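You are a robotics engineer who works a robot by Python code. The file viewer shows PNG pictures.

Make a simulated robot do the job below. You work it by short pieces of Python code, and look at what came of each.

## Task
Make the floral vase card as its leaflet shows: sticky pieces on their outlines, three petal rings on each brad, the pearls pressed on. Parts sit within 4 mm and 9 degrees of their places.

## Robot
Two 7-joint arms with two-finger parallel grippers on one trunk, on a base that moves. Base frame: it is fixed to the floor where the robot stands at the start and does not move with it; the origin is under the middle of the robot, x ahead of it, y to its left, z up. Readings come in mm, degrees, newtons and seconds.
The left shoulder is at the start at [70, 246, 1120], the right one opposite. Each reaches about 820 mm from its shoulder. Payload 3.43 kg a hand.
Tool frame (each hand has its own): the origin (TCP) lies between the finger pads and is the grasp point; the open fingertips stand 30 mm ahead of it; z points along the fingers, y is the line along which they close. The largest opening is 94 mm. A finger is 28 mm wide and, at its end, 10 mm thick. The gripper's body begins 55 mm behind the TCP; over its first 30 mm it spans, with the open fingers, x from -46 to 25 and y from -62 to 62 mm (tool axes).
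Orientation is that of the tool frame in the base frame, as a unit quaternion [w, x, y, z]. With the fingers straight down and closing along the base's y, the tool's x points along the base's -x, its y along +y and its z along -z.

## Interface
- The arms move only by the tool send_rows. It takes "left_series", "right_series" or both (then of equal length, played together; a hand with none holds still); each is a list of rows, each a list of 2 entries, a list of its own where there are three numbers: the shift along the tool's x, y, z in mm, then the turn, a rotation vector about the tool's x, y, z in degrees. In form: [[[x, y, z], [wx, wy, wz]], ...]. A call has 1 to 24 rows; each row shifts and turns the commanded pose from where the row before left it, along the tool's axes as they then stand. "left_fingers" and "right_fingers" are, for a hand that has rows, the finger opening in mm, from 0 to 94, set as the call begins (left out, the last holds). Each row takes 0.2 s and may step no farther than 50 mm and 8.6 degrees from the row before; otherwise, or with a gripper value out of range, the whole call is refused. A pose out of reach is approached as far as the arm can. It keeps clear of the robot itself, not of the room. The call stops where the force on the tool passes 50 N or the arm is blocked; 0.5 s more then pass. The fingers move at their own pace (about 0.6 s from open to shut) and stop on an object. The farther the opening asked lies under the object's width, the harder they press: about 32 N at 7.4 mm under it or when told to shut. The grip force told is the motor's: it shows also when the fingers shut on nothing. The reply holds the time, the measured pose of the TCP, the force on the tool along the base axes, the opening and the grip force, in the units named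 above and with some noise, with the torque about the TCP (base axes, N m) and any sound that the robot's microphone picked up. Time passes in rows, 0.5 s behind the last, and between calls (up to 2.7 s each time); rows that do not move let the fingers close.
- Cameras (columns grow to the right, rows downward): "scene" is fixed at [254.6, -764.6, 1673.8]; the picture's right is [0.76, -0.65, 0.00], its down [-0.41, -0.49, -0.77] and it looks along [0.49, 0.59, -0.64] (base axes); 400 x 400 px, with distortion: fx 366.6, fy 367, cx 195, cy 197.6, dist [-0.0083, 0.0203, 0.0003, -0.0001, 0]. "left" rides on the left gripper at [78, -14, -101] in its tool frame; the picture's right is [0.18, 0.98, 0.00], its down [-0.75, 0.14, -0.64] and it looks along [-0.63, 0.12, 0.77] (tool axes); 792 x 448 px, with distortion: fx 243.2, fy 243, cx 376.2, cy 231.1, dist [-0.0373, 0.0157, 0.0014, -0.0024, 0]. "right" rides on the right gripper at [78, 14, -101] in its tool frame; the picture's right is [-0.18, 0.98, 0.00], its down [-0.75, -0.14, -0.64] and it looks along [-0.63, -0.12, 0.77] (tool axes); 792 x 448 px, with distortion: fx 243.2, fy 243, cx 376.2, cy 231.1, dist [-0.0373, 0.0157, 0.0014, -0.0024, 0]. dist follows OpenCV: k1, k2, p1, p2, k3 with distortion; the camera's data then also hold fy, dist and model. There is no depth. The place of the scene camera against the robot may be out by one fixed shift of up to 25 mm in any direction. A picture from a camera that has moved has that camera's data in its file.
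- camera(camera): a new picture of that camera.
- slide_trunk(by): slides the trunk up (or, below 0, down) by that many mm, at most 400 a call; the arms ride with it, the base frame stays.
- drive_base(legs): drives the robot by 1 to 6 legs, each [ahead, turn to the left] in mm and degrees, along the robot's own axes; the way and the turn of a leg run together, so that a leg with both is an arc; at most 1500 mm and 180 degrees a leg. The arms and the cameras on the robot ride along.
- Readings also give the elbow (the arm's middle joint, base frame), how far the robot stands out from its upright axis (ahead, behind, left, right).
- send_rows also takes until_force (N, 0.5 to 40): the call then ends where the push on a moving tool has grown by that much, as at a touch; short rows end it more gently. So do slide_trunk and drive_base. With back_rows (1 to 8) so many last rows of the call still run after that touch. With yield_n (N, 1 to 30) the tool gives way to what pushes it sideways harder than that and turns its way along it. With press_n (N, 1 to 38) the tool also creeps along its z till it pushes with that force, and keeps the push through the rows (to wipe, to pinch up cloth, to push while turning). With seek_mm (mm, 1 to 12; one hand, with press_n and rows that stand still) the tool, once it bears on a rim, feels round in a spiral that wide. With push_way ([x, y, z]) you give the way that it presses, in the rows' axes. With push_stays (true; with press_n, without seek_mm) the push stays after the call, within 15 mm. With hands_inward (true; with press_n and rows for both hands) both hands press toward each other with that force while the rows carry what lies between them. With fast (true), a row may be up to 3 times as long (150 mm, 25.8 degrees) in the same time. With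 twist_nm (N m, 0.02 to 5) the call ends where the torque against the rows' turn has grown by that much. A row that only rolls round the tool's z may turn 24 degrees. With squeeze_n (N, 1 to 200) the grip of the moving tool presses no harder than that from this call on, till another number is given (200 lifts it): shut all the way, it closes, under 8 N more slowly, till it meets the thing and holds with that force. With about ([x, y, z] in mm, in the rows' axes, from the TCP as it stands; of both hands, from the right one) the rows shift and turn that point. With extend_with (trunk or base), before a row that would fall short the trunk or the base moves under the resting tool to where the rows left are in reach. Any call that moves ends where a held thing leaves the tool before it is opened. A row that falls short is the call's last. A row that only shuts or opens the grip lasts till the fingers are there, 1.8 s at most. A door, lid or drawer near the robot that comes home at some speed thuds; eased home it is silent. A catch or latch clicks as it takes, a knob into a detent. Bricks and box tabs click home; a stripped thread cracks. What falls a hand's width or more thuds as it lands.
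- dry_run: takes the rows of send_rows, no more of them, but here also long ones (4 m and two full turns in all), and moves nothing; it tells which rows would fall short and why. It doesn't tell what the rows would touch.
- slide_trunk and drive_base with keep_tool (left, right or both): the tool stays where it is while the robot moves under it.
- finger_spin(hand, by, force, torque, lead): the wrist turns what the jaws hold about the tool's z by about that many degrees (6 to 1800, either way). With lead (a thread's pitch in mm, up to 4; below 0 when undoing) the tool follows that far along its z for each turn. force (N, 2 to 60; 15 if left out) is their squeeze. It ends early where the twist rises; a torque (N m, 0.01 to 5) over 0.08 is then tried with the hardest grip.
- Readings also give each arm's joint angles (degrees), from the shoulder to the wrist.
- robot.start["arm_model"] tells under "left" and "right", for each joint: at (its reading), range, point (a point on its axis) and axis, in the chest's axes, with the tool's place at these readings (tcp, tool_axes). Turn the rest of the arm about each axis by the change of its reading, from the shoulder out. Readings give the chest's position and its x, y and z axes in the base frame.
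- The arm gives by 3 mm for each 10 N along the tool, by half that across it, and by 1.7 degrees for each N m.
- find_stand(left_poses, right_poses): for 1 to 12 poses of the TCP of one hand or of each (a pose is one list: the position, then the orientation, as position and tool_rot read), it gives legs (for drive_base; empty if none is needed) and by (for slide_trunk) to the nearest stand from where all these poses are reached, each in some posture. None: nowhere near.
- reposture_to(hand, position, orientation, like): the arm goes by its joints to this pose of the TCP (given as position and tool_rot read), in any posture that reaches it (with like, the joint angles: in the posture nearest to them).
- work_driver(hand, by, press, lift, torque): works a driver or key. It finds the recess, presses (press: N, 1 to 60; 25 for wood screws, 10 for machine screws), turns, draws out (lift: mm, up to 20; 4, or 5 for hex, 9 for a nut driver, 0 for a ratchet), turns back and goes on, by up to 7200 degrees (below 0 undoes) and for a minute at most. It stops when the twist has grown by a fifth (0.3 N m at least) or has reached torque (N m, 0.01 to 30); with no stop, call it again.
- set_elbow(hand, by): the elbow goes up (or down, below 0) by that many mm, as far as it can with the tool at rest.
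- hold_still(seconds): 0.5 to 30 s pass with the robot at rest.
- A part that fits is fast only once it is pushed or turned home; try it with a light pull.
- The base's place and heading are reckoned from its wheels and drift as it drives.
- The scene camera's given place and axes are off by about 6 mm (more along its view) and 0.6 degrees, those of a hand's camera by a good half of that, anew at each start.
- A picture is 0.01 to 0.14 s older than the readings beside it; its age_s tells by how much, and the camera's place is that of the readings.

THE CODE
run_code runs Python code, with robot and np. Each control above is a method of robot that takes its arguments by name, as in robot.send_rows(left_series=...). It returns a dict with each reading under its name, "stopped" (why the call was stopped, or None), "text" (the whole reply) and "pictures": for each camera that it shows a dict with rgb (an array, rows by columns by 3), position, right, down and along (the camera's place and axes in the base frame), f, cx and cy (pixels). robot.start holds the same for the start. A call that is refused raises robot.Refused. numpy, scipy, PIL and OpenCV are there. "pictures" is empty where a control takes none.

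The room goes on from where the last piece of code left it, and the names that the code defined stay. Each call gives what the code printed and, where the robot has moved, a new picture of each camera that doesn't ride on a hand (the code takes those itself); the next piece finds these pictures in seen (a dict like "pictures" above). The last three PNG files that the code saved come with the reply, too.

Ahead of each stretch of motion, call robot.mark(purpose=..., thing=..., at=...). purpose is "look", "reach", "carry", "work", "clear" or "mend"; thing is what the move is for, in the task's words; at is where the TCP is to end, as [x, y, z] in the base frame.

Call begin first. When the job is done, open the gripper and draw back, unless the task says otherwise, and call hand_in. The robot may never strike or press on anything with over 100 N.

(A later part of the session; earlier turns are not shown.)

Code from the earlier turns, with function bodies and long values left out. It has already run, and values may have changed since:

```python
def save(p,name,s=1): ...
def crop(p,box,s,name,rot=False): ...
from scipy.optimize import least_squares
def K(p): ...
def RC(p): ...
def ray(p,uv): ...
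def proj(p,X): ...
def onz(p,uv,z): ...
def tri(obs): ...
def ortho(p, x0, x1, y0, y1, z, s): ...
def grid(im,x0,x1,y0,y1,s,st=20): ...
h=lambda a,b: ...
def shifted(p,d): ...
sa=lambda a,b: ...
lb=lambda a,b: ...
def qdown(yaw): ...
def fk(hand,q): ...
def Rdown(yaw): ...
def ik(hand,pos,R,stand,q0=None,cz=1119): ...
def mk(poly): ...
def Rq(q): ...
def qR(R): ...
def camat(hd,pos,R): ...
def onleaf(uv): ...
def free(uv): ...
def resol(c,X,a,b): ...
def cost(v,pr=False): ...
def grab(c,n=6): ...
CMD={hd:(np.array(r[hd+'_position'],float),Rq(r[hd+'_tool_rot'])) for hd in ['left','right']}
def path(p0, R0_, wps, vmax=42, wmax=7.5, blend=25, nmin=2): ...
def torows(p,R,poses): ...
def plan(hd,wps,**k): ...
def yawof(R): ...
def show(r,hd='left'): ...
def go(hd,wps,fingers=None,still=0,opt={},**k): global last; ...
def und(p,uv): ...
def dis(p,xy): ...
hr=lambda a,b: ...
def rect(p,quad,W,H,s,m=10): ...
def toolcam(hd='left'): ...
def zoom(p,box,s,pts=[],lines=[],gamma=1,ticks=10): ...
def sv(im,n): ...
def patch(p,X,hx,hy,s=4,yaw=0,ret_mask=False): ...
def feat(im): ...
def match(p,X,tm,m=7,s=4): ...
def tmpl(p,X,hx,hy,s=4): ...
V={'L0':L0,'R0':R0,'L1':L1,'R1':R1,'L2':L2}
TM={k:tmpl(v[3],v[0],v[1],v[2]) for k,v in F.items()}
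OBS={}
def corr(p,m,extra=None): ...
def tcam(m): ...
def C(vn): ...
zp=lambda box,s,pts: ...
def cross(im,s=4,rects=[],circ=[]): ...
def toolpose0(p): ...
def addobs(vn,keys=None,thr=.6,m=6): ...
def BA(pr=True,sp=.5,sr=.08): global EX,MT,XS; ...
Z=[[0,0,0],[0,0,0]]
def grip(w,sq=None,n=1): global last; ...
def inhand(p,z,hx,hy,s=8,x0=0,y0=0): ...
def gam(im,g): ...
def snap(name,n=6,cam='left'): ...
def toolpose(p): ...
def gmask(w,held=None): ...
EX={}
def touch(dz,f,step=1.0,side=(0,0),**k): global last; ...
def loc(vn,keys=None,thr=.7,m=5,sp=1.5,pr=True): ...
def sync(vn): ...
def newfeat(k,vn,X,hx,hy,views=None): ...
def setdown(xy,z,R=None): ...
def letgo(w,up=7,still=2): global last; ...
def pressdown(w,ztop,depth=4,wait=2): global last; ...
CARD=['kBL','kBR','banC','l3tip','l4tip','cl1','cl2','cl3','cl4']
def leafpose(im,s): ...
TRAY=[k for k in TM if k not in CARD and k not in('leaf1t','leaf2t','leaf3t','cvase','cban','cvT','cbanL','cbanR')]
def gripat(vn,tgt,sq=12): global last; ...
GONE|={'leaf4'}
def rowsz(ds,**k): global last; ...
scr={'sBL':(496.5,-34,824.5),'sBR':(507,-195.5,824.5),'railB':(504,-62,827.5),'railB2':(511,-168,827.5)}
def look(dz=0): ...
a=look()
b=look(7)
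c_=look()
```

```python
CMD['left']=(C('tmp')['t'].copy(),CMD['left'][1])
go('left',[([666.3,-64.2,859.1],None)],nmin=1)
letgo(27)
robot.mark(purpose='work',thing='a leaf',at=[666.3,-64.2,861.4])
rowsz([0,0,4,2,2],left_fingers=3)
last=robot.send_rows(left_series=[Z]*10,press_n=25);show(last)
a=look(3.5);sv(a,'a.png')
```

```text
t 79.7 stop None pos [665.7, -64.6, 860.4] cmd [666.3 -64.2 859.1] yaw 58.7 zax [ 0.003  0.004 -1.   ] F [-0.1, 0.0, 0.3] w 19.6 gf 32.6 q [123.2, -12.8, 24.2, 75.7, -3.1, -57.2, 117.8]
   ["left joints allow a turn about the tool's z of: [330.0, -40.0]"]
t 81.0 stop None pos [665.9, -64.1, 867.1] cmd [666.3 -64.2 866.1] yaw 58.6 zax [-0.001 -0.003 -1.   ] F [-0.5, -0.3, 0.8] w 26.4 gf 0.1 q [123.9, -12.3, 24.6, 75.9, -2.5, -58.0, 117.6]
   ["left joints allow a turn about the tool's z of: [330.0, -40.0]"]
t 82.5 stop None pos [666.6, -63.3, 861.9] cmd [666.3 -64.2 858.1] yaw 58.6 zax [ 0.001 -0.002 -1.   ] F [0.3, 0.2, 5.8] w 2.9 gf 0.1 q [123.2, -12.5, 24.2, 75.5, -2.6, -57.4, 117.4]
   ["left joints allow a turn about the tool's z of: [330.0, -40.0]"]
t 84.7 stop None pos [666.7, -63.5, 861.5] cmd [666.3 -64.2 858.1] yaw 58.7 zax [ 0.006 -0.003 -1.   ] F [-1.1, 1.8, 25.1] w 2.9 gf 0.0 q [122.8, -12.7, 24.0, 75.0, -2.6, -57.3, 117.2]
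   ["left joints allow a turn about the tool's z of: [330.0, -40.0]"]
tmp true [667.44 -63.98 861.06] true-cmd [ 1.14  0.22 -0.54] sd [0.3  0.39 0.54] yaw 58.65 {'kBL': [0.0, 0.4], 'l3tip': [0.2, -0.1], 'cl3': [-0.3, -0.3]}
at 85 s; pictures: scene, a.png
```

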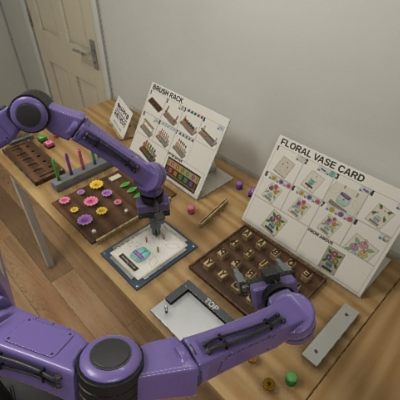

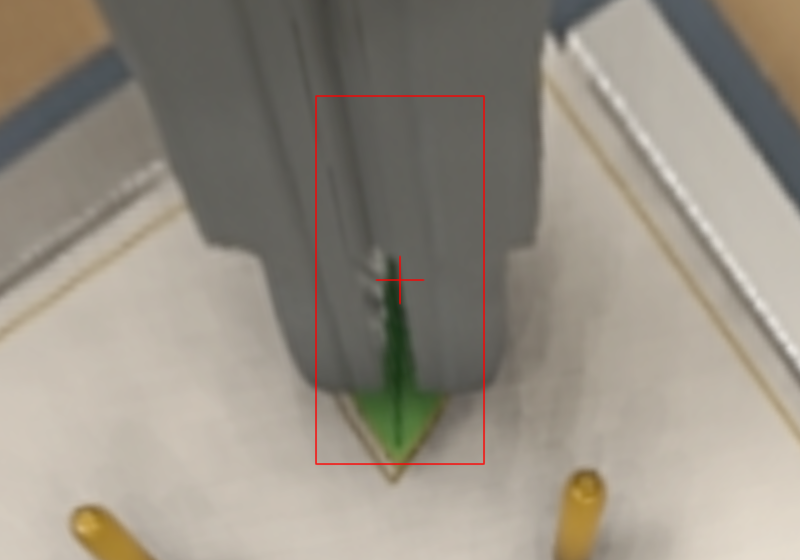

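```python
robot.mark(purpose='work',thing='a leaf (light nudge to try the bond)',at=[666.4,-64.2,859.7])
rowsz([-8,-8])
CMD['left']=(np.array(last['left_position'],float),CMD['left'][1])
a=look();sync('tmp');print(CMD['left'][0])
assert CMD['left'][0][2]>862.5
p0=CMD['left'][0];d=np.array([666.9,-64.1,859.8])-p0;R=CMD['left'][1]
last=robot.send_rows(left_series=[Z,Z,[list(map(float,R.T@d*.6)),[0,0,0]],[list(map(float,R.T@d*.4)),[0,0,0]]],left_fingers=27);CMD['left']=(p0+d,R);show(last)
b=look();V['L29']=V['tmp'];EX['L29']=EX['tmp'].copy()
sv(np.hstack([a,b]),'a.png')
```

```text
t 85.6 stop None pos [665.5, -63.6, 866.4] cmd [666.3 -64.2 874.1] yaw 58.6 zax [-0.001 -0.003 -1.   ] F [0.0, -0.3, -0.3] w 2.9 gf 0.1 q [123.9, -12.5, 24.3, 75.9, -2.0, -57.8, 117.2]
   ["left joints allow a turn about the tool's z of: [330.0, -40.0]"]
tmp true [667.11 -63.72 865.87] true-cmd [ 1.61 -0.12 -0.53] sd [0.3  0.4  0.56] yaw 58.60 {'kBL': [0.1, 0.5], 'l3tip': [0.1, -0.1], 'cl3': [-0.2, -0.4]}
[667.11145459 -63.71834066 865.87019344]
t 87.1 stop None pos [665.7, -65.0, 860.3] cmd [666.9 -64.1 859.8] yaw 58.6 zax [-0.001 -0.003 -1.   ] F [-0.2, -0.7, -0.9] w 27.3 gf 0.0 q [123.2, -12.9, 24.0, 75.5, -2.1, -57.3, 117.2]
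   ["left joints allow a turn about the tool's z of: [330.0, -40.0]"]
tmp true [666.56 -65.17 860.18] true-cmd [-0.34 -1.07  0.38] sd [0.29 0.39 0.54] yaw 58.60 {'kBL': [0.1, 0.5], 'l3tip': [0.1, -0.1], 'cl3': [-0.2, -0.4]}
at 87 s; pictures: scene, a.png
```

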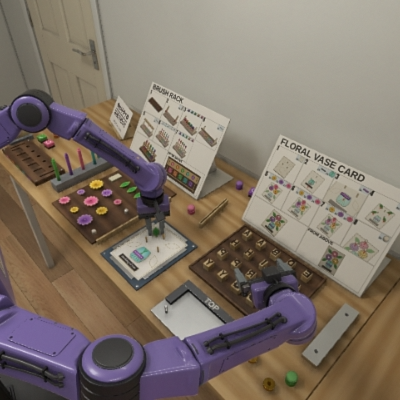

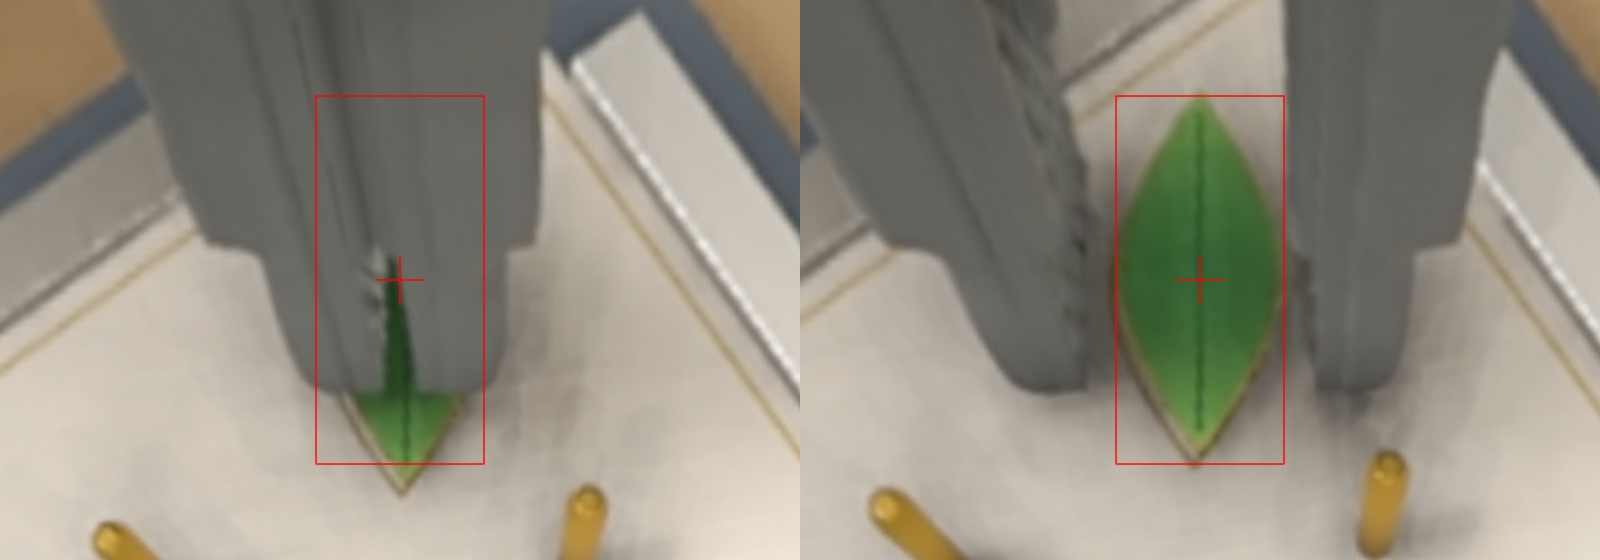

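```python
sync('tmp');p0,R=CMD['left']
last=robot.send_rows(left_series=[[[0,d,0],[0,0,0]] for d in (2.4,.9,.9,.8)]+[Z]*3);CMD['left']=(p0+R[:,1]*5,R);show(last)
look()
sv(np.hstack([cross(patch(C(v),(666.4,-64.2,829.7),50,50,8,58.8),8,[(23,10.5)]) for v in ['L29','tmp']]),'a.png')
```

```text
t 88.6 stop None pos [661.6, -60.6, 858.5] cmd [662.3 -62.6 860.2] yaw 58.6 zax [-0.001 -0.003 -1.   ] F [-0.5, -0.1, -0.4] w 27.3 gf 0.1 q [124.0, -12.7, 24.0, 77.3, -2.4, -56.1, 117.0]
   ["left joints allow a turn about the tool's z of: [330.0, -40.0]"]
tmp true [662.57 -61.95 859.35] true-cmd [ 0.28  0.63 -0.83] sd [0.28 0.38 0.53] yaw 58.61 {'kBL': [0.1, 0.7], 'l3tip': [0.1, -0.1], 'cl3': [-0.2, -0.4]}
at 89 s; pictures: scene, a.png
```

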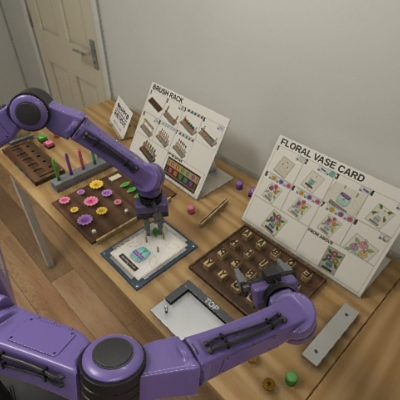

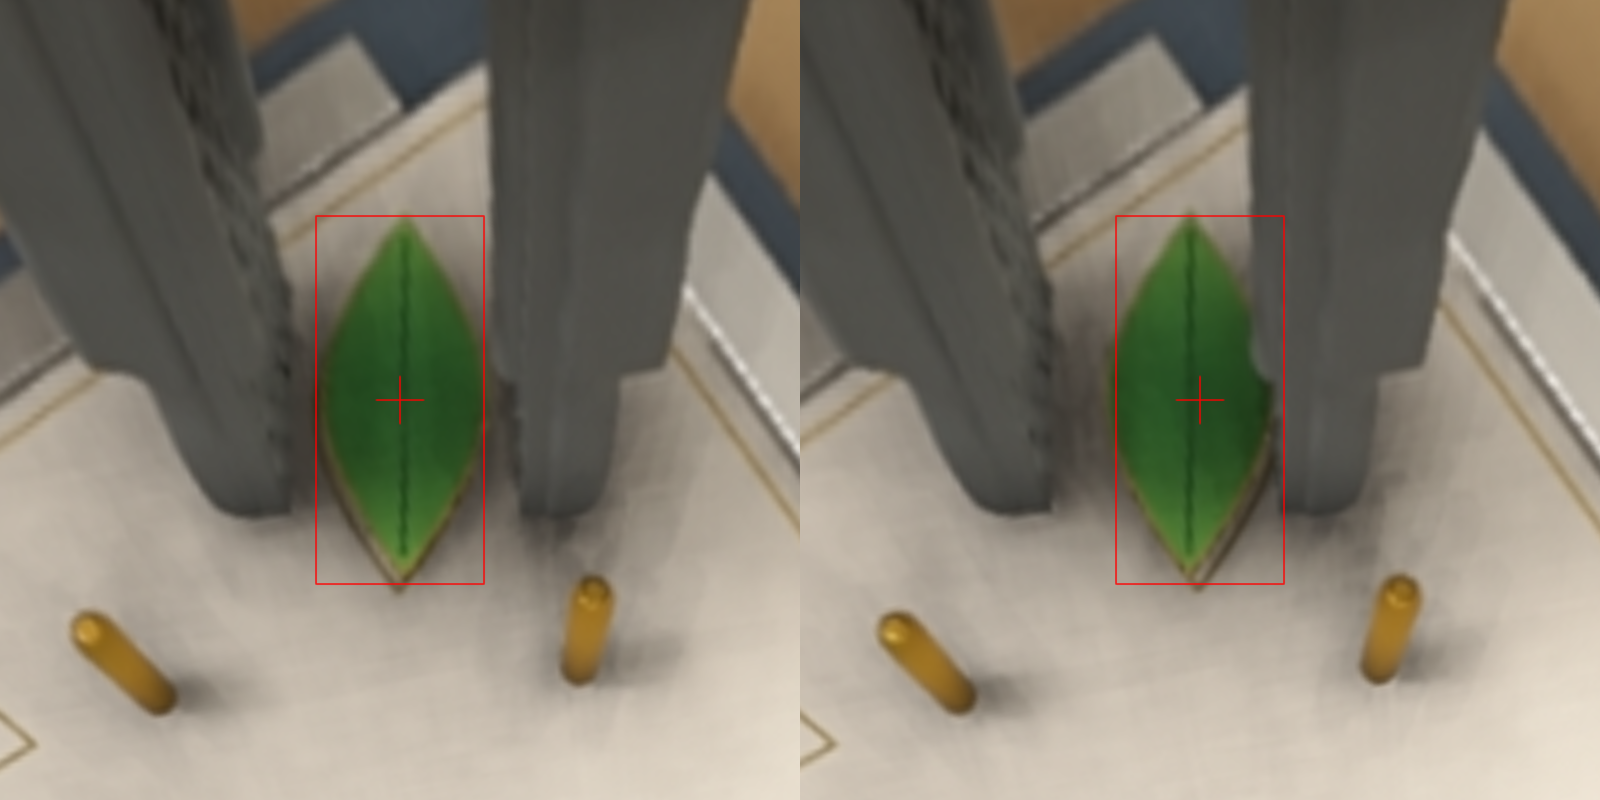

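```python
V['L30']=V.pop('tmp');EX['L30']=EX.pop('tmp')
for key in [q for q in OBS if q[0]=='tmp']: del OBS[key]
ref={'railTop':((721,-155,827.5),5),'railL':((526,-33,827.5),6),'railB':((504,-62,827.5),6),'sBL':((496.5,-34,824.5),7),'cardTR':((705,-165,827.2),5),'cl2':((671.5,-144.6,827.2),15),'cl3':((586,-63,827.2),15),'vaseT':((592,-109,830.3),10),'band':((571,-100,833),5),'ban':((532,-90,830.3),6),'kBL':((517,-50,827.2),5)}
for k,(X,hs) in ref.items():
    tm=tmpl(C('L29'),X,hs,hs);o=[]
    for v in ['L26','L27','L28','L30']:
        c=C(v);mm=match(c,X,tm,3)
        if mm: o.append('%s %s'%(v,(onz(c,mm[0],X[2])-X)[:2].round(2)))
    print(k,o)
sv(np.vstack([np.hstack([patch(C(v),X,25,30,8,3.8) for v in ['L27','L29','L30']]) for X in [(522,-48,827.2),(700,-150,827.2)]]),'a.png')
```

```text
railTop ['L26 [-0.23 -0.01]', 'L27 [-0.1  -0.17]', 'L28 [-0.02  0.11]', 'L30 [ 0.26 -0.13]']
railL ['L26 [-0.56  0.05]', 'L27 [-0.6   0.07]', 'L28 [0.21 0.13]', 'L30 [ 0.16 -0.02]']
railB ['L26 [-0.55  0.02]', 'L27 [-0.66 -0.  ]', 'L28 [0.23 0.14]', 'L30 [ 0.2 -0.1]']
sBL ['L26 [-0.73  0.06]', 'L27 [-0.66  0.04]', 'L28 [0.14 0.09]', 'L30 [ 0.14 -0.09]']
cardTR ['L26 [-0.15 -1.11]', 'L27 [-0.11 -1.17]', 'L28 [-0.05  0.06]', 'L30 [0.14 0.03]']
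cl2 ['L26 [-0.26 -1.24]', 'L27 [-0.96  1.25]', 'L28 [-0.32  1.23]', 'L30 [-0.58  1.95]']
cl3 ['L26 [ 0.15 -0.24]', 'L27 [ 0.14 -0.28]', 'L28 [0.05 0.02]', 'L30 [0.02 0.02]']
vaseT ['L26 [-0.06 -0.24]', 'L27 [-0.07 -0.31]', 'L28 [0.1  0.08]', 'L30 [0.15 0.03]']
band ['L26 [-0.05 -0.11]', 'L27 [-0.01 -0.09]', 'L28 [0.21 0.13]', 'L30 [0.23 0.06]']
ban ['L26 [-0.24  0.08]', 'L27 [-0.24  0.04]', 'L28 [-0.01  0.04]', 'L30 [ 0.06 -0.08]']
kBL ['L26 [-0.01  0.14]', 'L27 [0.03 0.17]', 'L28 [ 0.06 -0.06]', 'L30 [ 0.06 -0.15]']
at 89 s; pictures: a.png
```

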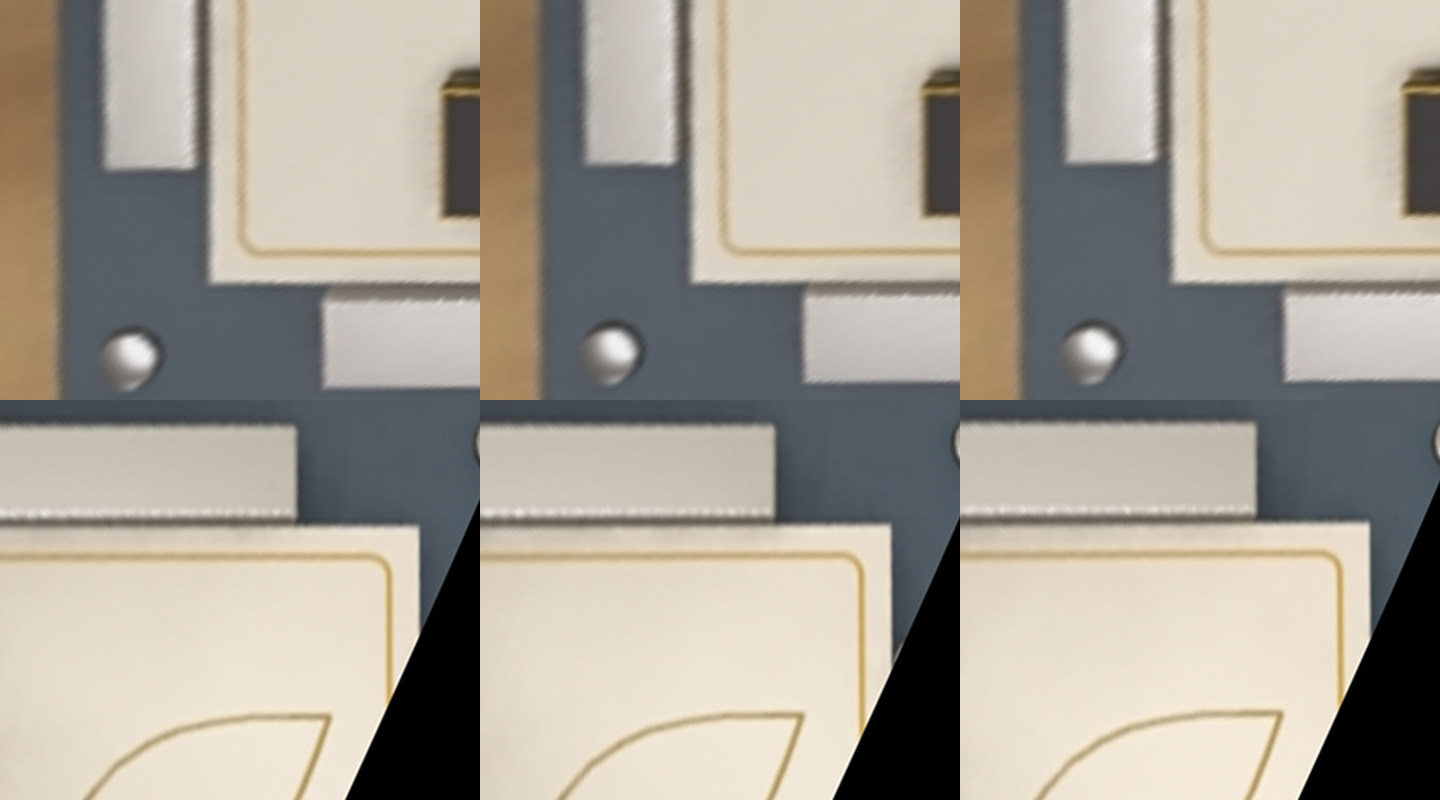

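```python
sync('L30')
robot.mark(purpose='work',thing='a leaf',at=[665.6,-63.6,861.4])
go('left',[([664.5,-63,866.5],None)],nmin=2)
pressdown(3,831.4,depth=6)
robot.mark(purpose='work',thing='the vase (light nudge to try the bond)',at=[619,-108,860])
p0=CMD['left'][0]
go('left',[([p0[0],p0[1],892],None),([624,-108,892],Rdown(3.8)),([623,-108,868],None)],blend=16,vmax=30)
def loc(vn,keys=None,thr=.7,m=5,sp=1.5,pr=True,syaw=.1):
    for it in range(2):
        c=C(vn);ks=[];uv=[]
        for k in (keys or TM):
            if k not in XS or k in GONE: continue
            mm=match(c,XS[k],TM[k],m)
            if mm and mm[1]>thr: ks.append(k);uv.append(mm[0])
        if not ks: print('no features');return C(vn)
        X=np.array([XS[k] for k in ks]);uv=np.array(uv)
        f=lambda e:np.r_[(proj(corr(V[vn],MT['left'],e),X)-uv).ravel()/.35,e/([sp]*3+[.1,.1,syaw])]
        r=least_squares(f,np.zeros(6),loss='soft_l1',f_scale=1.5);EX[vn]=r.x
    if vn!='tmp':
        for k,u in zip(ks,uv): OBS[vn,k]=u
    c=C(vn);sd=np.sqrt(np.diag(np.linalg.inv(r.jac.T@r.jac)))
    if pr: print(vn,'true',c['t'].round(2),'true-cmd',(c['t']-V[vn]['cmd'][0]).round(2),'sd',sd[:3].round(2),'yaw %.2f'%yawof(c['R']),{k:np.round(d*.35,1).tolist() for k,d in zip(ks,r.fun[:-6].reshape(-1,2))})
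    return c
GONE|={'cl1'}
p=snap('L31');p['mask']=gmask(3);c=loc('L31',CARD,syaw=.4);save(p,'a.png',2)
```

```text
t 89.4 stop None pos [662.9, -62.9, 866.0] cmd [664.5 -63.  866.5] yaw 58.6 zax [-0.001 -0.003 -1.   ] F [-0.5, -0.5, -0.1] w 27.3 gf 0.1 q [124.5, -12.6, 24.2, 76.8, -1.9, -57.3, 117.2]
   ["left joints allow a turn about the tool's z of: [330.0, -40.0]"]
t 91.2 stop None pos [661.9, -62.8, 863.0] cmd [664.5 -63.  855.4] yaw 58.7 zax [ 0.001 -0.002 -1.   ] F [-1.1, 0.7, 13.2] w 2.6 gf 0.0 q [123.7, -12.9, 23.8, 76.4, -2.0, -56.6, 116.8]
   ["left joints allow a turn about the tool's z of: [330.0, -40.0]"]
t 93.9 stop None pos [621.3, -106.9, 867.8] cmd [ 623. -108.  868.] yaw 3.7 zax [ 0.004  0.004 -1.   ] F [0.3, 0.9, -0.1] w 2.6 gf 0.1 q [121.8, -10.4, 36.9, 78.9, -17.7, -60.2, 79.5]
   ["left joints allow a turn about the tool's z of: [290.0, -50.0]"]
L31 true [ 622.34 -109.08  867.59] true-cmd [-0.66 -1.08 -0.41] sd [0.14 0.16 0.32] yaw 3.24 {'l3tip': [0.1, -0.2], 'l4tip': [-0.2, -0.3], 'cl3': [-0.4, 0.3], 'cl4': [0.5, 0.3]}
at 94 s; pictures: scene, a.png
```

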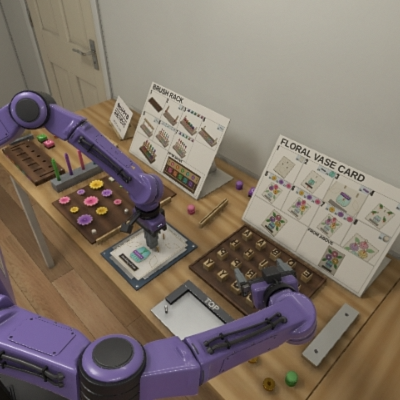

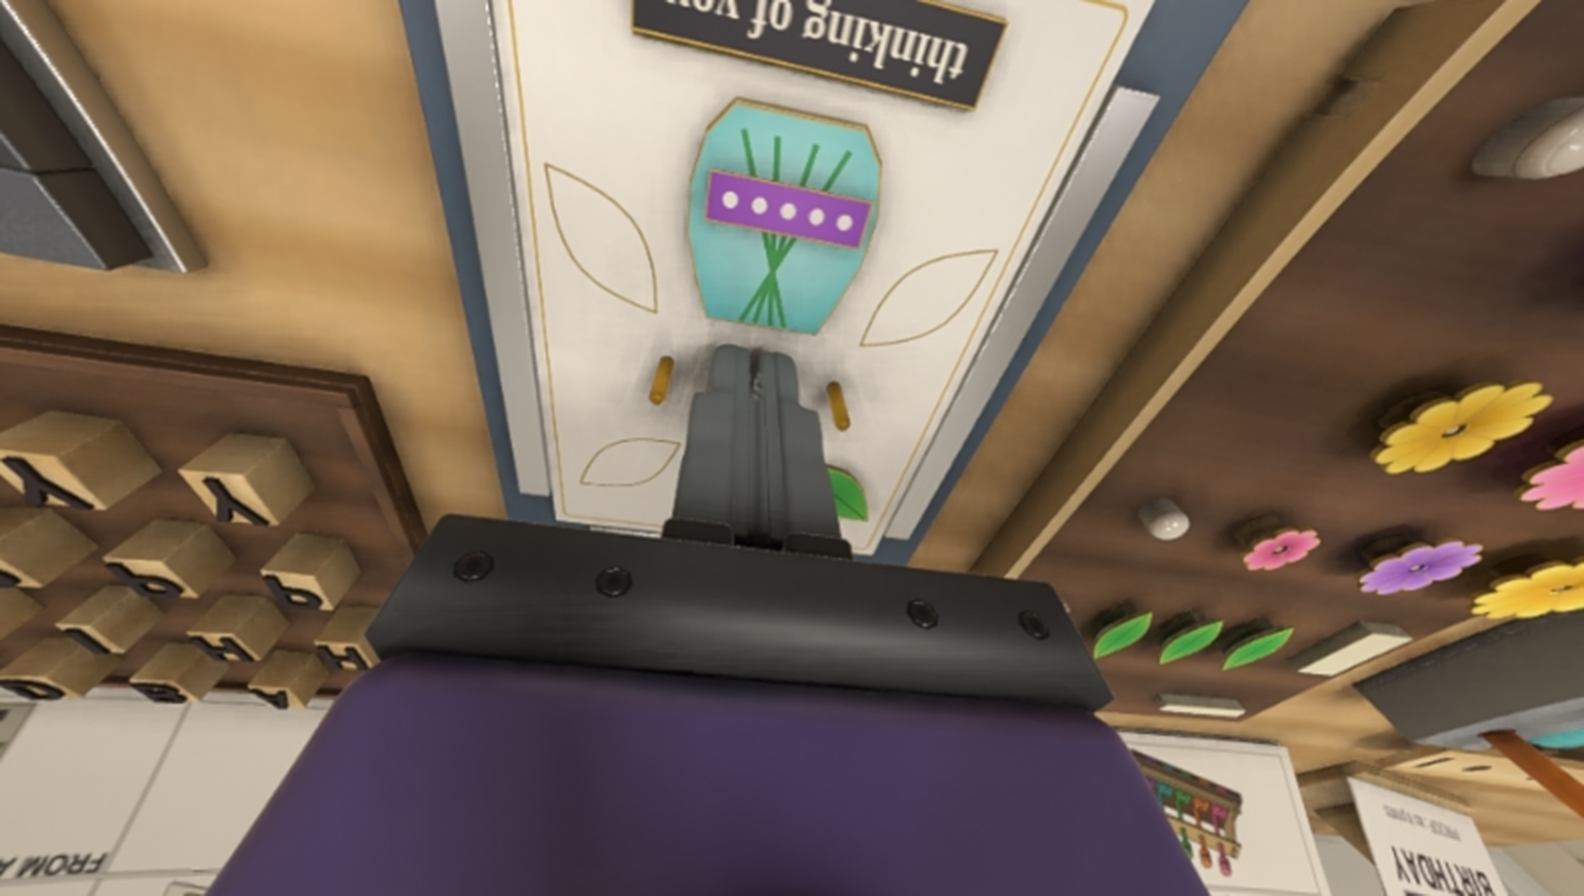

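```python
sync('L31');p0,R=CMD['left']
ps=[(np.array(x,float),R) for x in [(621,-109,862.5),(620,-109,859.9),(619,-109,859.9),(618.2,-109,859.9),(617.4,-109.1,859.9)]]
last=robot.send_rows(left_series=torows(p0,R,ps)+[Z]*3);CMD['left']=ps[-1];show(last)
p=snap('L32');p['mask']=gmask(3);c=loc('L32',CARD,syaw=.4)
for k,(X,hs) in {'vase':((590,-109,830.3),8),'band':((571,-110,833),5),'ban':((538,-95,830.3),5),'cl3':((586,-63,827.2),15),'railL':((528,-33,827.5),6),'railR':((692,-180,827.5),6)}.items():
    tm=tmpl(C('L31'),X,hs,hs);mm=match(c,X,tm,3)
    if mm: print(k,(onz(c,mm[0],X[2])-X)[:2].round(2),mm[1])
sv(np.hstack([cross(patch(C(v),(576.8,-110.7,830.3),45,40,8,3.8),8,[(27.2,25)]) for v in ['L31','L32']]),'a.png')
```

```text
t 95.5 stop None pos [616.5, -107.9, 859.5] cmd [ 617.4 -109.1  859.9] yaw 3.7 zax [ 0.004  0.004 -1.   ] F [0.5, 0.6, -0.3] w 2.6 gf 0.1 q [121.7, -10.8, 36.4, 80.0, -18.3, -58.5, 79.6]
   ["left joints allow a turn about the tool's z of: [290.0, -50.0]"]
L32 true [ 617.97 -107.96  860.08] true-cmd [0.57 1.14 0.18] sd [0.14 0.15 0.29] yaw 3.37 {'l3tip': [0.1, -0.0], 'l4tip': [-0.3, -0.3], 'cl3': [-0.3, 0.1], 'cl4': [0.5, 0.3]}
vase [-0.03 -0.  ] 0.9879612
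band [0.01 0.04] 0.99234366
ban [-0.06  0.  ] 0.98452485
cl3 [-0.03 -0.  ] 0.98636293
railL [ 0.11 -0.03] 0.98884076
at 96 s; pictures: scene, a.png
```

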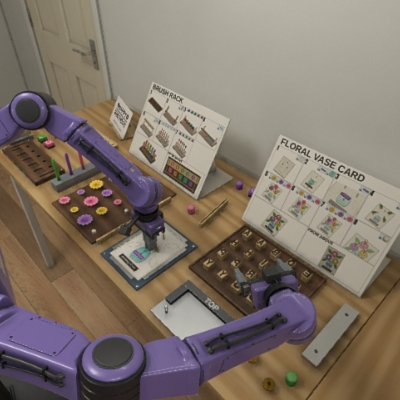

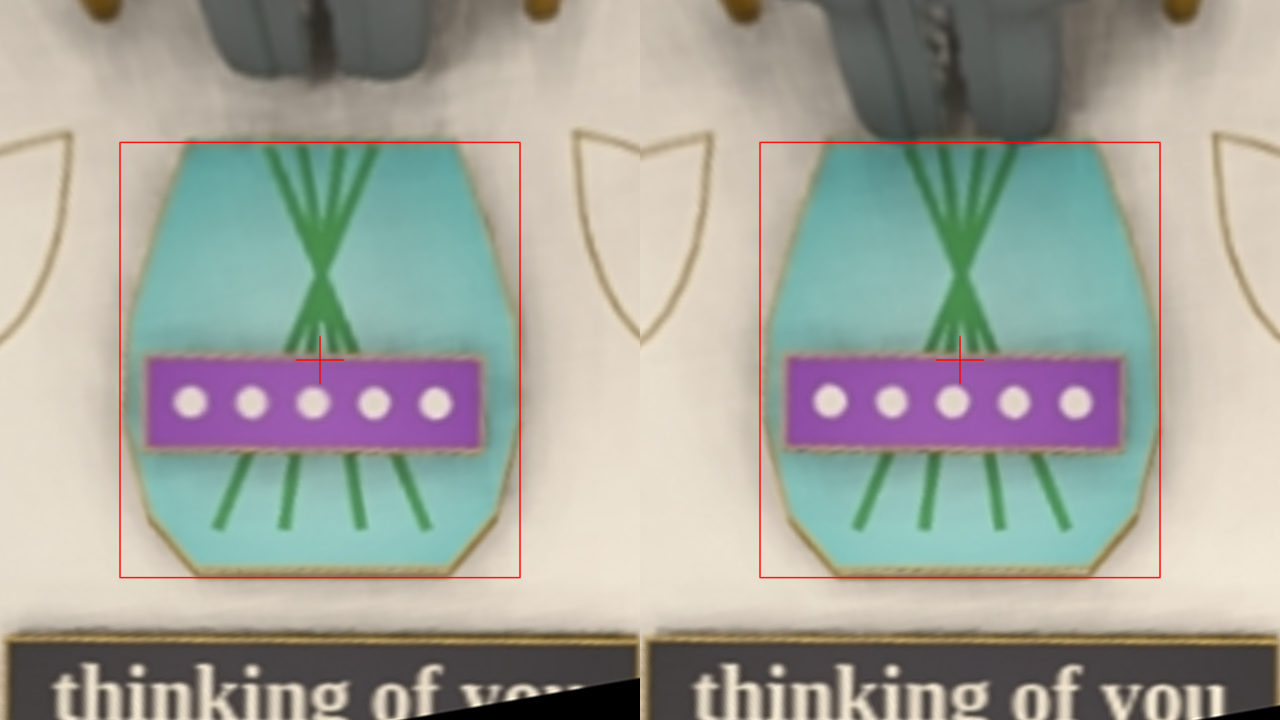

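```python
sync('L32');p0,R=CMD['left']
last=robot.send_rows(left_series=[[[.65,0,0],[0,0,0]]]*2+[Z]*3);CMD['left']=(p0+R[:,0]*1.3,R);show(last)
p=snap('L33');p['mask']=gmask(3);c=loc('L33',CARD,syaw=.4)
for k,(X,hs) in {'vase':((590,-109,830.3),8),'band':((571,-110,833),5),'ban':((538,-95,830.3),5),'cl3':((586,-63,827.2),15),'railL':((528,-33,827.5),6),'railR':((692,-180,827.5),6)}.items():
    tm=tmpl(C('L31'),X,hs,hs);mm=match(c,X,tm,3)
    if mm: print(k,(onz(c,mm[0],X[2])-X)[:2].round(2),mm[1])
sv(np.hstack([cross(patch(C(v),(576.8,-110.7,830.3),45,40,8,3.8),8,[(27.2,25)]) for v in ['L32','L33']]),'a.png')
```

```text
t 96.6 stop None pos [616.1, -108.0, 859.5] cmd [ 616.7 -108.1  860.1] yaw 3.7 zax [ 0.006  0.002 -1.   ] F [2.8, 0.5, 0.5] w 2.6 gf 0.1 q [121.9, -10.9, 36.4, 80.2, -18.4, -58.3, 79.7]
   ["left joints allow a turn about the tool's z of: [290.0, -50.0]"]
L33 true [ 617.78 -107.64  860.04] true-cmd [ 1.11  0.41 -0.04] sd [0.14 0.14 0.3 ] yaw 3.65 {'l3tip': [0.2, -0.1], 'l4tip': [-0.2, -0.1], 'cl3': [-0.4, 0.2], 'cl4': [0.4, 0.1]}
vase [-0.1  0. ] 0.9872037
band [-0.05  0.02] 0.9926736
ban [-0.11  0.04] 0.98004335
cl3 [-0.04 -0.01] 0.9846271
railL [ 0.02 -0.01] 0.99156547
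at 97 s; pictures: scene, a.png
```

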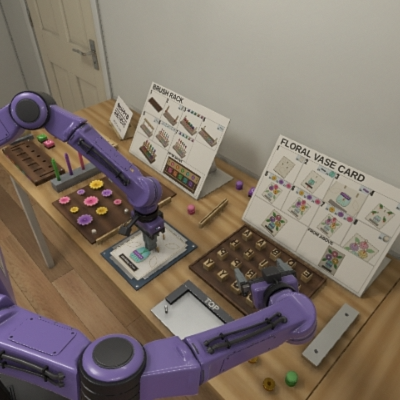

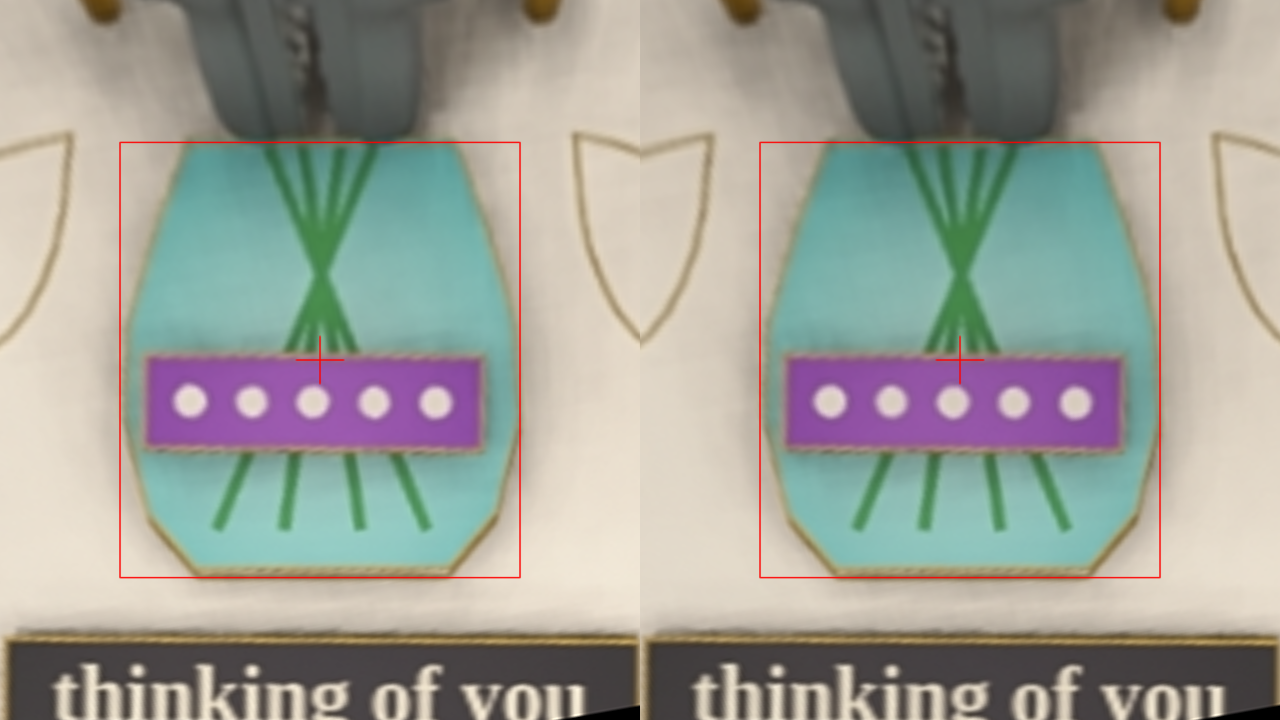

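```python
robot.mark(purpose='mend',thing='the leaf that had not stuck',at=[665.5,-63.6,860])
p0=CMD['left'][0]
go('left',[([620,-108,866],None),([622,-108,892],None)],blend=8,vmax=30)
go('left',[([664,-65,892],Rdown(58.8)),([665.5,-63.6,880],None),([665.5,-63.6,866],None)],blend=12,vmax=30,fingers=27)
newfeat('vC','L31',(590,-110,830.3),9,12,['L26','L27','L29','L30','L31','L32','L33'])
newfeat('bandC','L31',(571,-110.3,833),5,19,['L26','L27','L29','L30','L31','L32','L33'])
newfeat('kTR','L26',(704,-165,827.2),5.5,5.5,['R1','L26','L27','L29','L30','L31'])
newfeat('cl2','L26',(671.8,-144.5,827.2),16,19,['R0','R1','L26','L27','L29','L30','L31','L32'])
newfeat('cl3','L31',(586,-63,827.2),21,16,['L0','R0','R1','L5','L26','L27','L29','L30','L31','L32','L33'])
newfeat('cl4','L31',(592,-156.5,827.2),19,18,['R0','R1','L31','L32','L33'])
CARD=['kBL','kBR','banC','l3tip','l4tip','cl2','cl3','cl4','vC','bandC','kTR']
p=snap('L34');p['mask']=gmask(27);c=loc('L34',CARD,syaw=.5)
im=patch(c,(666.4,-64.2,829.7),35,35,10,58.8);print(leafpose(im,10));sv(cross(im,10,[(23,10.5)]),'a.png')
```

```text
t 97.8 stop None pos [620.6, -107.2, 893.1] cmd [ 622. -108.  892.] yaw 3.7 zax [ 0.004  0.    -1.   ] F [0.7, -0.4, -0.2] w 2.6 gf 0.0 q [125.1, -9.6, 37.8, 80.0, -15.4, -62.5, 79.6]
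   ["left joints allow a turn about the tool's z of: [290.0, -50.0]"]
t 100.2 stop None pos [664.4, -62.7, 866.8] cmd [665.5 -63.6 866. ] yaw 58.7 zax [ 0.001 -0.002 -1.   ] F [0.0, -0.3, 0.3] w 27.4 gf 0.1 q [124.2, -12.6, 24.2, 76.5, -2.2, -57.3, 117.4]
   ["left joints allow a turn about the tool's z of: [330.0, -40.0]"]
vC ['L26', 'L27', 'L29', 'L30', 'L31', 'L32', 'L33']
bandC ['L31', 'L32', 'L33']
kTR ['R1', 'L26', 'L27', 'L29', 'L30']
cl2 ['L26']
cl3 ['L0', 'R0', 'R1', 'L26', 'L27', 'L29', 'L30', 'L31', 'L32', 'L33']
cl4 ['R1', 'L31', 'L32', 'L33']
L34 true [665.99 -63.62 866.53] true-cmd [ 0.49 -0.02  0.53] sd [0.15 0.13 0.2 ] yaw 58.58 {'kBL': [0.1, -0.1], 'l3tip': [0.3, -0.0], 'cl3': [0.1, -0.1], 'vC': [-0.7, 0.7], 'kTR': [0.0, -0.2]}
(array([-0.17343815,  0.37555327]), np.float64(-0.4765739836285581), np.float64(622.6600000000001))
at 100 s; pictures: scene, a.png
```

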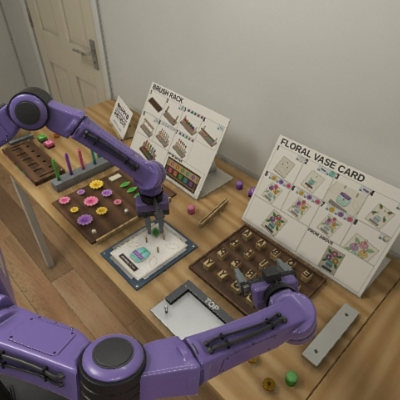

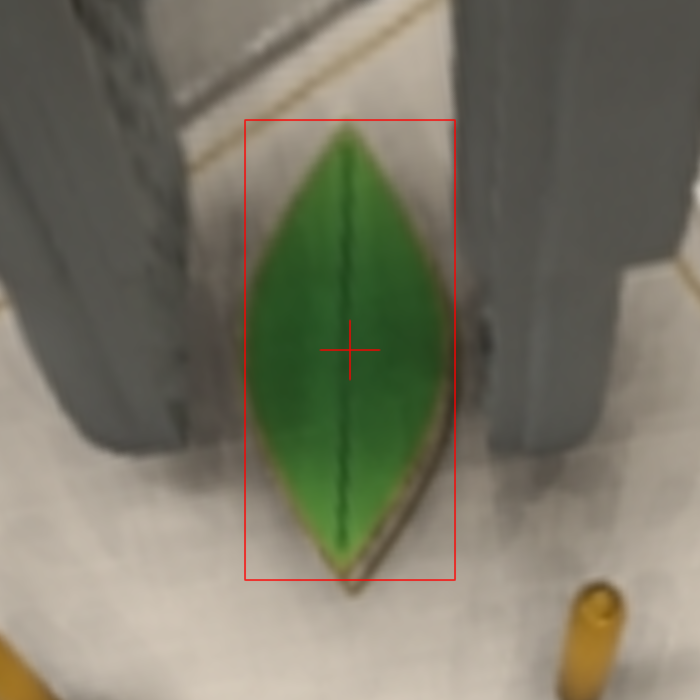

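```python
sync('L34');p0,R=CMD['left'];o=np.array([666.4,-64.2,0]);ey=R[:,1]
ps=[(o+ey*d+[0,0,z],R) for d,z in [(-.8,862.5),(-1.8,859.9),(-2.6,859.9),(-3.2,859.9),(-3.8,859.9)]]
last=robot.send_rows(left_series=torows(p0,R,ps)+[Z]*3);CMD['left']=ps[-1];show(last)
p=snap('L35');p['mask']=gmask(27);c=loc('L35',CARD,syaw=.5);print('lateral',(c['t']-o)@ey)
def cmpv(v0,v1):
  for k,(X,hs) in {'leaf':((658,-78,829.7),4),'cl3':((586,-63,827.2),15),'kTR':((704,-165,827.2),5),'railL':((526,-33,827.5),6),'railTop':((721,-155,827.5),5)}.items():
    tm=tmpl(C(v0),X,hs,hs);mm=match(C(v1),X,tm,3)
    if mm: print(k,(onz(C(v1),mm[0],X[2])-X)[:2].round(2),mm[1])
cmpv('L34','L35')
sv(np.hstack([cross(patch(C(v),(666.4,-64.2,829.7),50,50,8,58.8),8,[(23,10.5)]) for v in ['L34','L35']]),'a.png')
```

```text
t 101.8 stop None pos [666.7, -65.8, 859.1] cmd [669.7 -66.2 859.9] yaw 58.7 zax [ 0.002  0.001 -1.   ] F [-1.3, 0.7, 0.9] w 27.5 gf 0.9 q [122.7, -13.3, 23.8, 74.8, -2.2, -57.4, 117.3]
   ["left joints allow a turn about the tool's z of: [330.0, -40.0]"]
L35 true [668.31 -66.36 859.75] true-cmd [-1.34 -0.19 -0.15] sd [0.14 0.12 0.19] yaw 58.74 {'kBL': [0.0, 0.1], 'l3tip': [0.3, -0.1], 'cl3': [0.2, -0.3], 'vC': [-0.5, 0.4], 'kTR': [-0.0, -0.1]}
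lateral -2.753765227927502
leaf [-0.36 -0.2 ] 0.9175234
cl3 [0.05 0.07] 0.97967243
kTR [-0.2  -1.03] 0.86289585
railL [-0.65 -0.29] 0.99246436
railTop [-0.28  0.58] 0.9944397
at 102 s; pictures: scene, a.png
```

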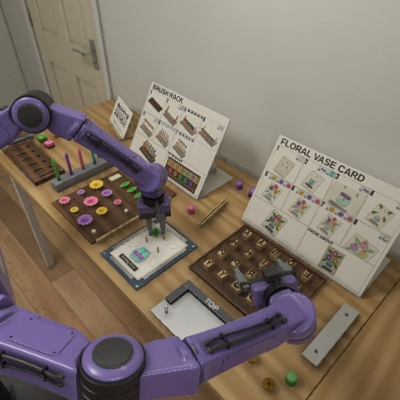

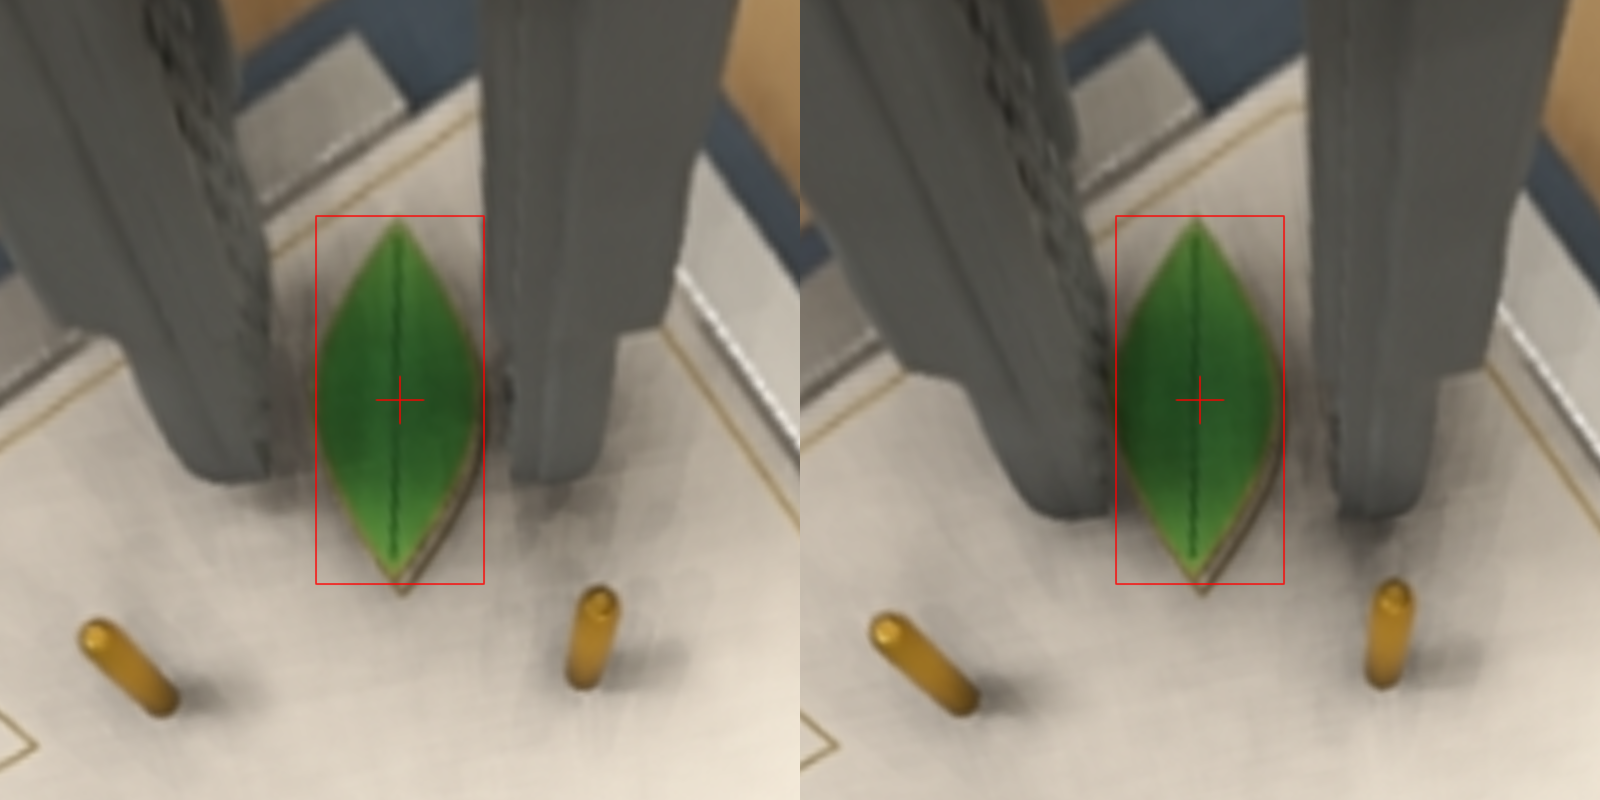

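```python
for v in ['L28','L29','L30','L32','L33','L35']:
    V.pop(v,None)
    for key in [q for q in OBS if q[0]==v]: del OBS[key]
def leave(to,yaw,w,zc=908,zh=888,first=None):
    p0=CMD['left'][0];to=np.array(to[:2],float);d=to-p0[:2];L=np.linalg.norm(d);u=d/L
    y0=yawof(CMD['left'][1])
    w1=np.r_[p0[:2]+(0 if first is None else np.array(first)),894];w2=np.r_[p0[:2]+u*min(35,L*.3),zc];w3=np.r_[to-u*min(22,L*.2),zc-3];w4=np.r_[to,zh]
    return go('left',[(w1,None),(w2,Rdown(y0+(yaw-y0)*.2)),(w3,Rdown(y0+(yaw-y0)*.92)),(w4,Rdown(yaw))],fingers=w,blend=24,opt=({} if w is None else dict(squeeze_n=200)))
n_=36
def shot(w,keys,held=None,syaw=.1,dz=0):
    global n_
    n_+=1;vn='L%d'%n_;p=snap(vn);p['mask']=gmask(w,held);p['cmd']=(p['cmd'][0]+[0,0,dz],p['cmd'][1]);loc(vn,keys,syaw=syaw);return vn
def pickleaf(k,shift=0):
    X=XS[k].copy();ex=np.array([np.cos(np.radians(4)),np.sin(np.radians(4)),0])
    robot.mark(purpose='reach',thing='a leaf',at=list(map(float,np.r_[(X-shift*ex)[:2],866.2])))
    leave(X-shift*ex,4.0,30)
    vn=shot(30,TRAY);c=sync(vn)
    o,a,A=leafpose(patch(c,X,30,20,10,4),10);print('leaf',o,a,A);assert A>600 and abs(a)<2
    tg=X+(o[0]-shift)*ex+o[1]*np.array([-ex[1],ex[0],0]);tg[2]=866.2
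    go('left',[(tg+[0,0,9],None),(tg,None)],vmax=16)
    vn=shot(30,TRAY);gripat(vn,tg,10);GONE.add(k)
    p=grab('left');im=inhand(p,29.2,30,30,10,x0=-shift);sv(cross(gam(im,.8),10,[(23,10.5)]),'a.png')
pickleaf('leaf3')
```

```text
t 104.4 stop None pos [718.6, 118.0, 890.0] cmd [721.  117.8 888. ] yaw 3.9 zax [ 0.002  0.004 -1.   ] F [0.3, 0.4, -0.2] w 29.6 gf 0.0 q [125.2, 18.6, 26.7, 83.8, -23.8, -63.4, 57.5]
   ["left joints allow a turn about the tool's z of: [260.0, -150.0]"]
L37 true [719.08 117.29 888.54] true-cmd [-1.93 -0.46  0.54] sd [0.17 0.19 0.31] yaw 3.84 {'leaf1': [0.1, -0.1], 'leaf3': [0.4, 0.1], 'yelL': [0.0, -0.1], 'purM': [-0.0, -0.1], 'pinkS': [-0.1, -0.5], 'vstand': [-0.0, 0.3], 'yelLt': [-0.2, 0.4]}
leaf [-0.07298798 -0.32624273] 0.039992574031876935 661.65
t 105.6 stop None pos [720.5, 118.2, 865.9] cmd [721.  117.4 866.2] yaw 3.9 zax [ 0.002  0.004 -1.   ] F [0.0, 0.0, -0.4] w 29.6 gf 0.0 q [122.2, 17.7, 26.1, 82.4, -24.8, -60.8, 56.7]
   ["left joints allow a turn about the tool's z of: [250.0, -160.0]"]
L38 true [721.24 117.52 865.51] true-cmd [ 0.28  0.1  -0.69] sd [0.18 0.2  0.27] yaw 3.91 {'leaf1': [0.0, -0.1], 'leaf3': [0.1, 0.0], 'purM': [0.0, -0.5], 'vstand': [0.1, 0.4], 'yelLt': [-0.2, 0.2]}
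t 106.7 stop None pos [721.1, 118.3, 866.8] cmd [721.  117.4 866.2] yaw 3.9 zax [ 0.002  0.004 -1.   ] F [-0.9, 1.1, -0.5] w 20.2 gf 7.8 q [122.3, 17.6, 26.1, 82.4, -24.7, -61.0, 56.7]
   ["left joints allow a turn about the tool's z of: [250.0, -160.0]"]
at 107 s; pictures: scene, a.png
```

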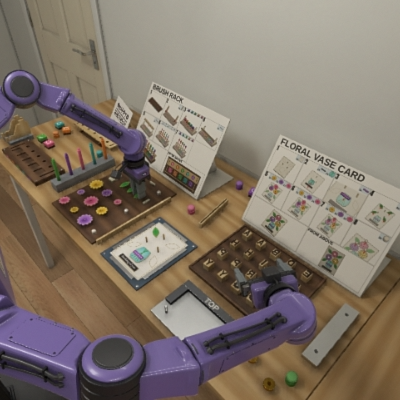

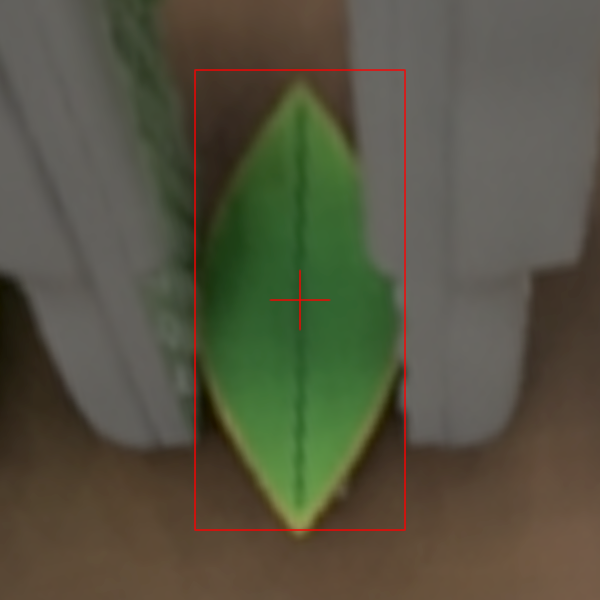

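```python
robot.mark(purpose='carry',thing='a leaf',at=[672.2,-144.8,859.3])
leave((672.2,-144.8),-51.2,None,zc=906,zh=886)
vn=shot(20.3,CARD,(25,11),syaw=.5);c=C(vn);save(V[vn],'a.png',2)
sv(np.hstack([cross(gam(inhand(V[vn],29.2,30,30,10),.8),10,[(23,10.5)]),cross(patch(c,(671.8,-144.3,827.2),30,30,10,-51.2),10,[(23,10.5)])]),'b.png')
```

```text
t 109.6 stop None pos [670.9, -144.1, 885.4] cmd [ 672.2 -144.8  886. ] yaw -51.3 zax [ 0.004  0.003 -1.   ] F [0.5, 0.4, -0.6] w 20.2 gf 8.5 q [107.7, -10.7, 48.4, 55.7, -24.9, -79.3, 29.7]
   ["left joints allow a turn about the tool's z of: [220.0, -110.0]"]
L39 true [ 672.77 -144.1   885.58] true-cmd [ 0.57  0.7  -0.42] sd [0.3  0.8  1.21] yaw -51.31 {'l4tip': [-0.0, -0.0], 'cl4': [0.1, 0.0]}
at 110 s; pictures: scene, a.png, b.png
```

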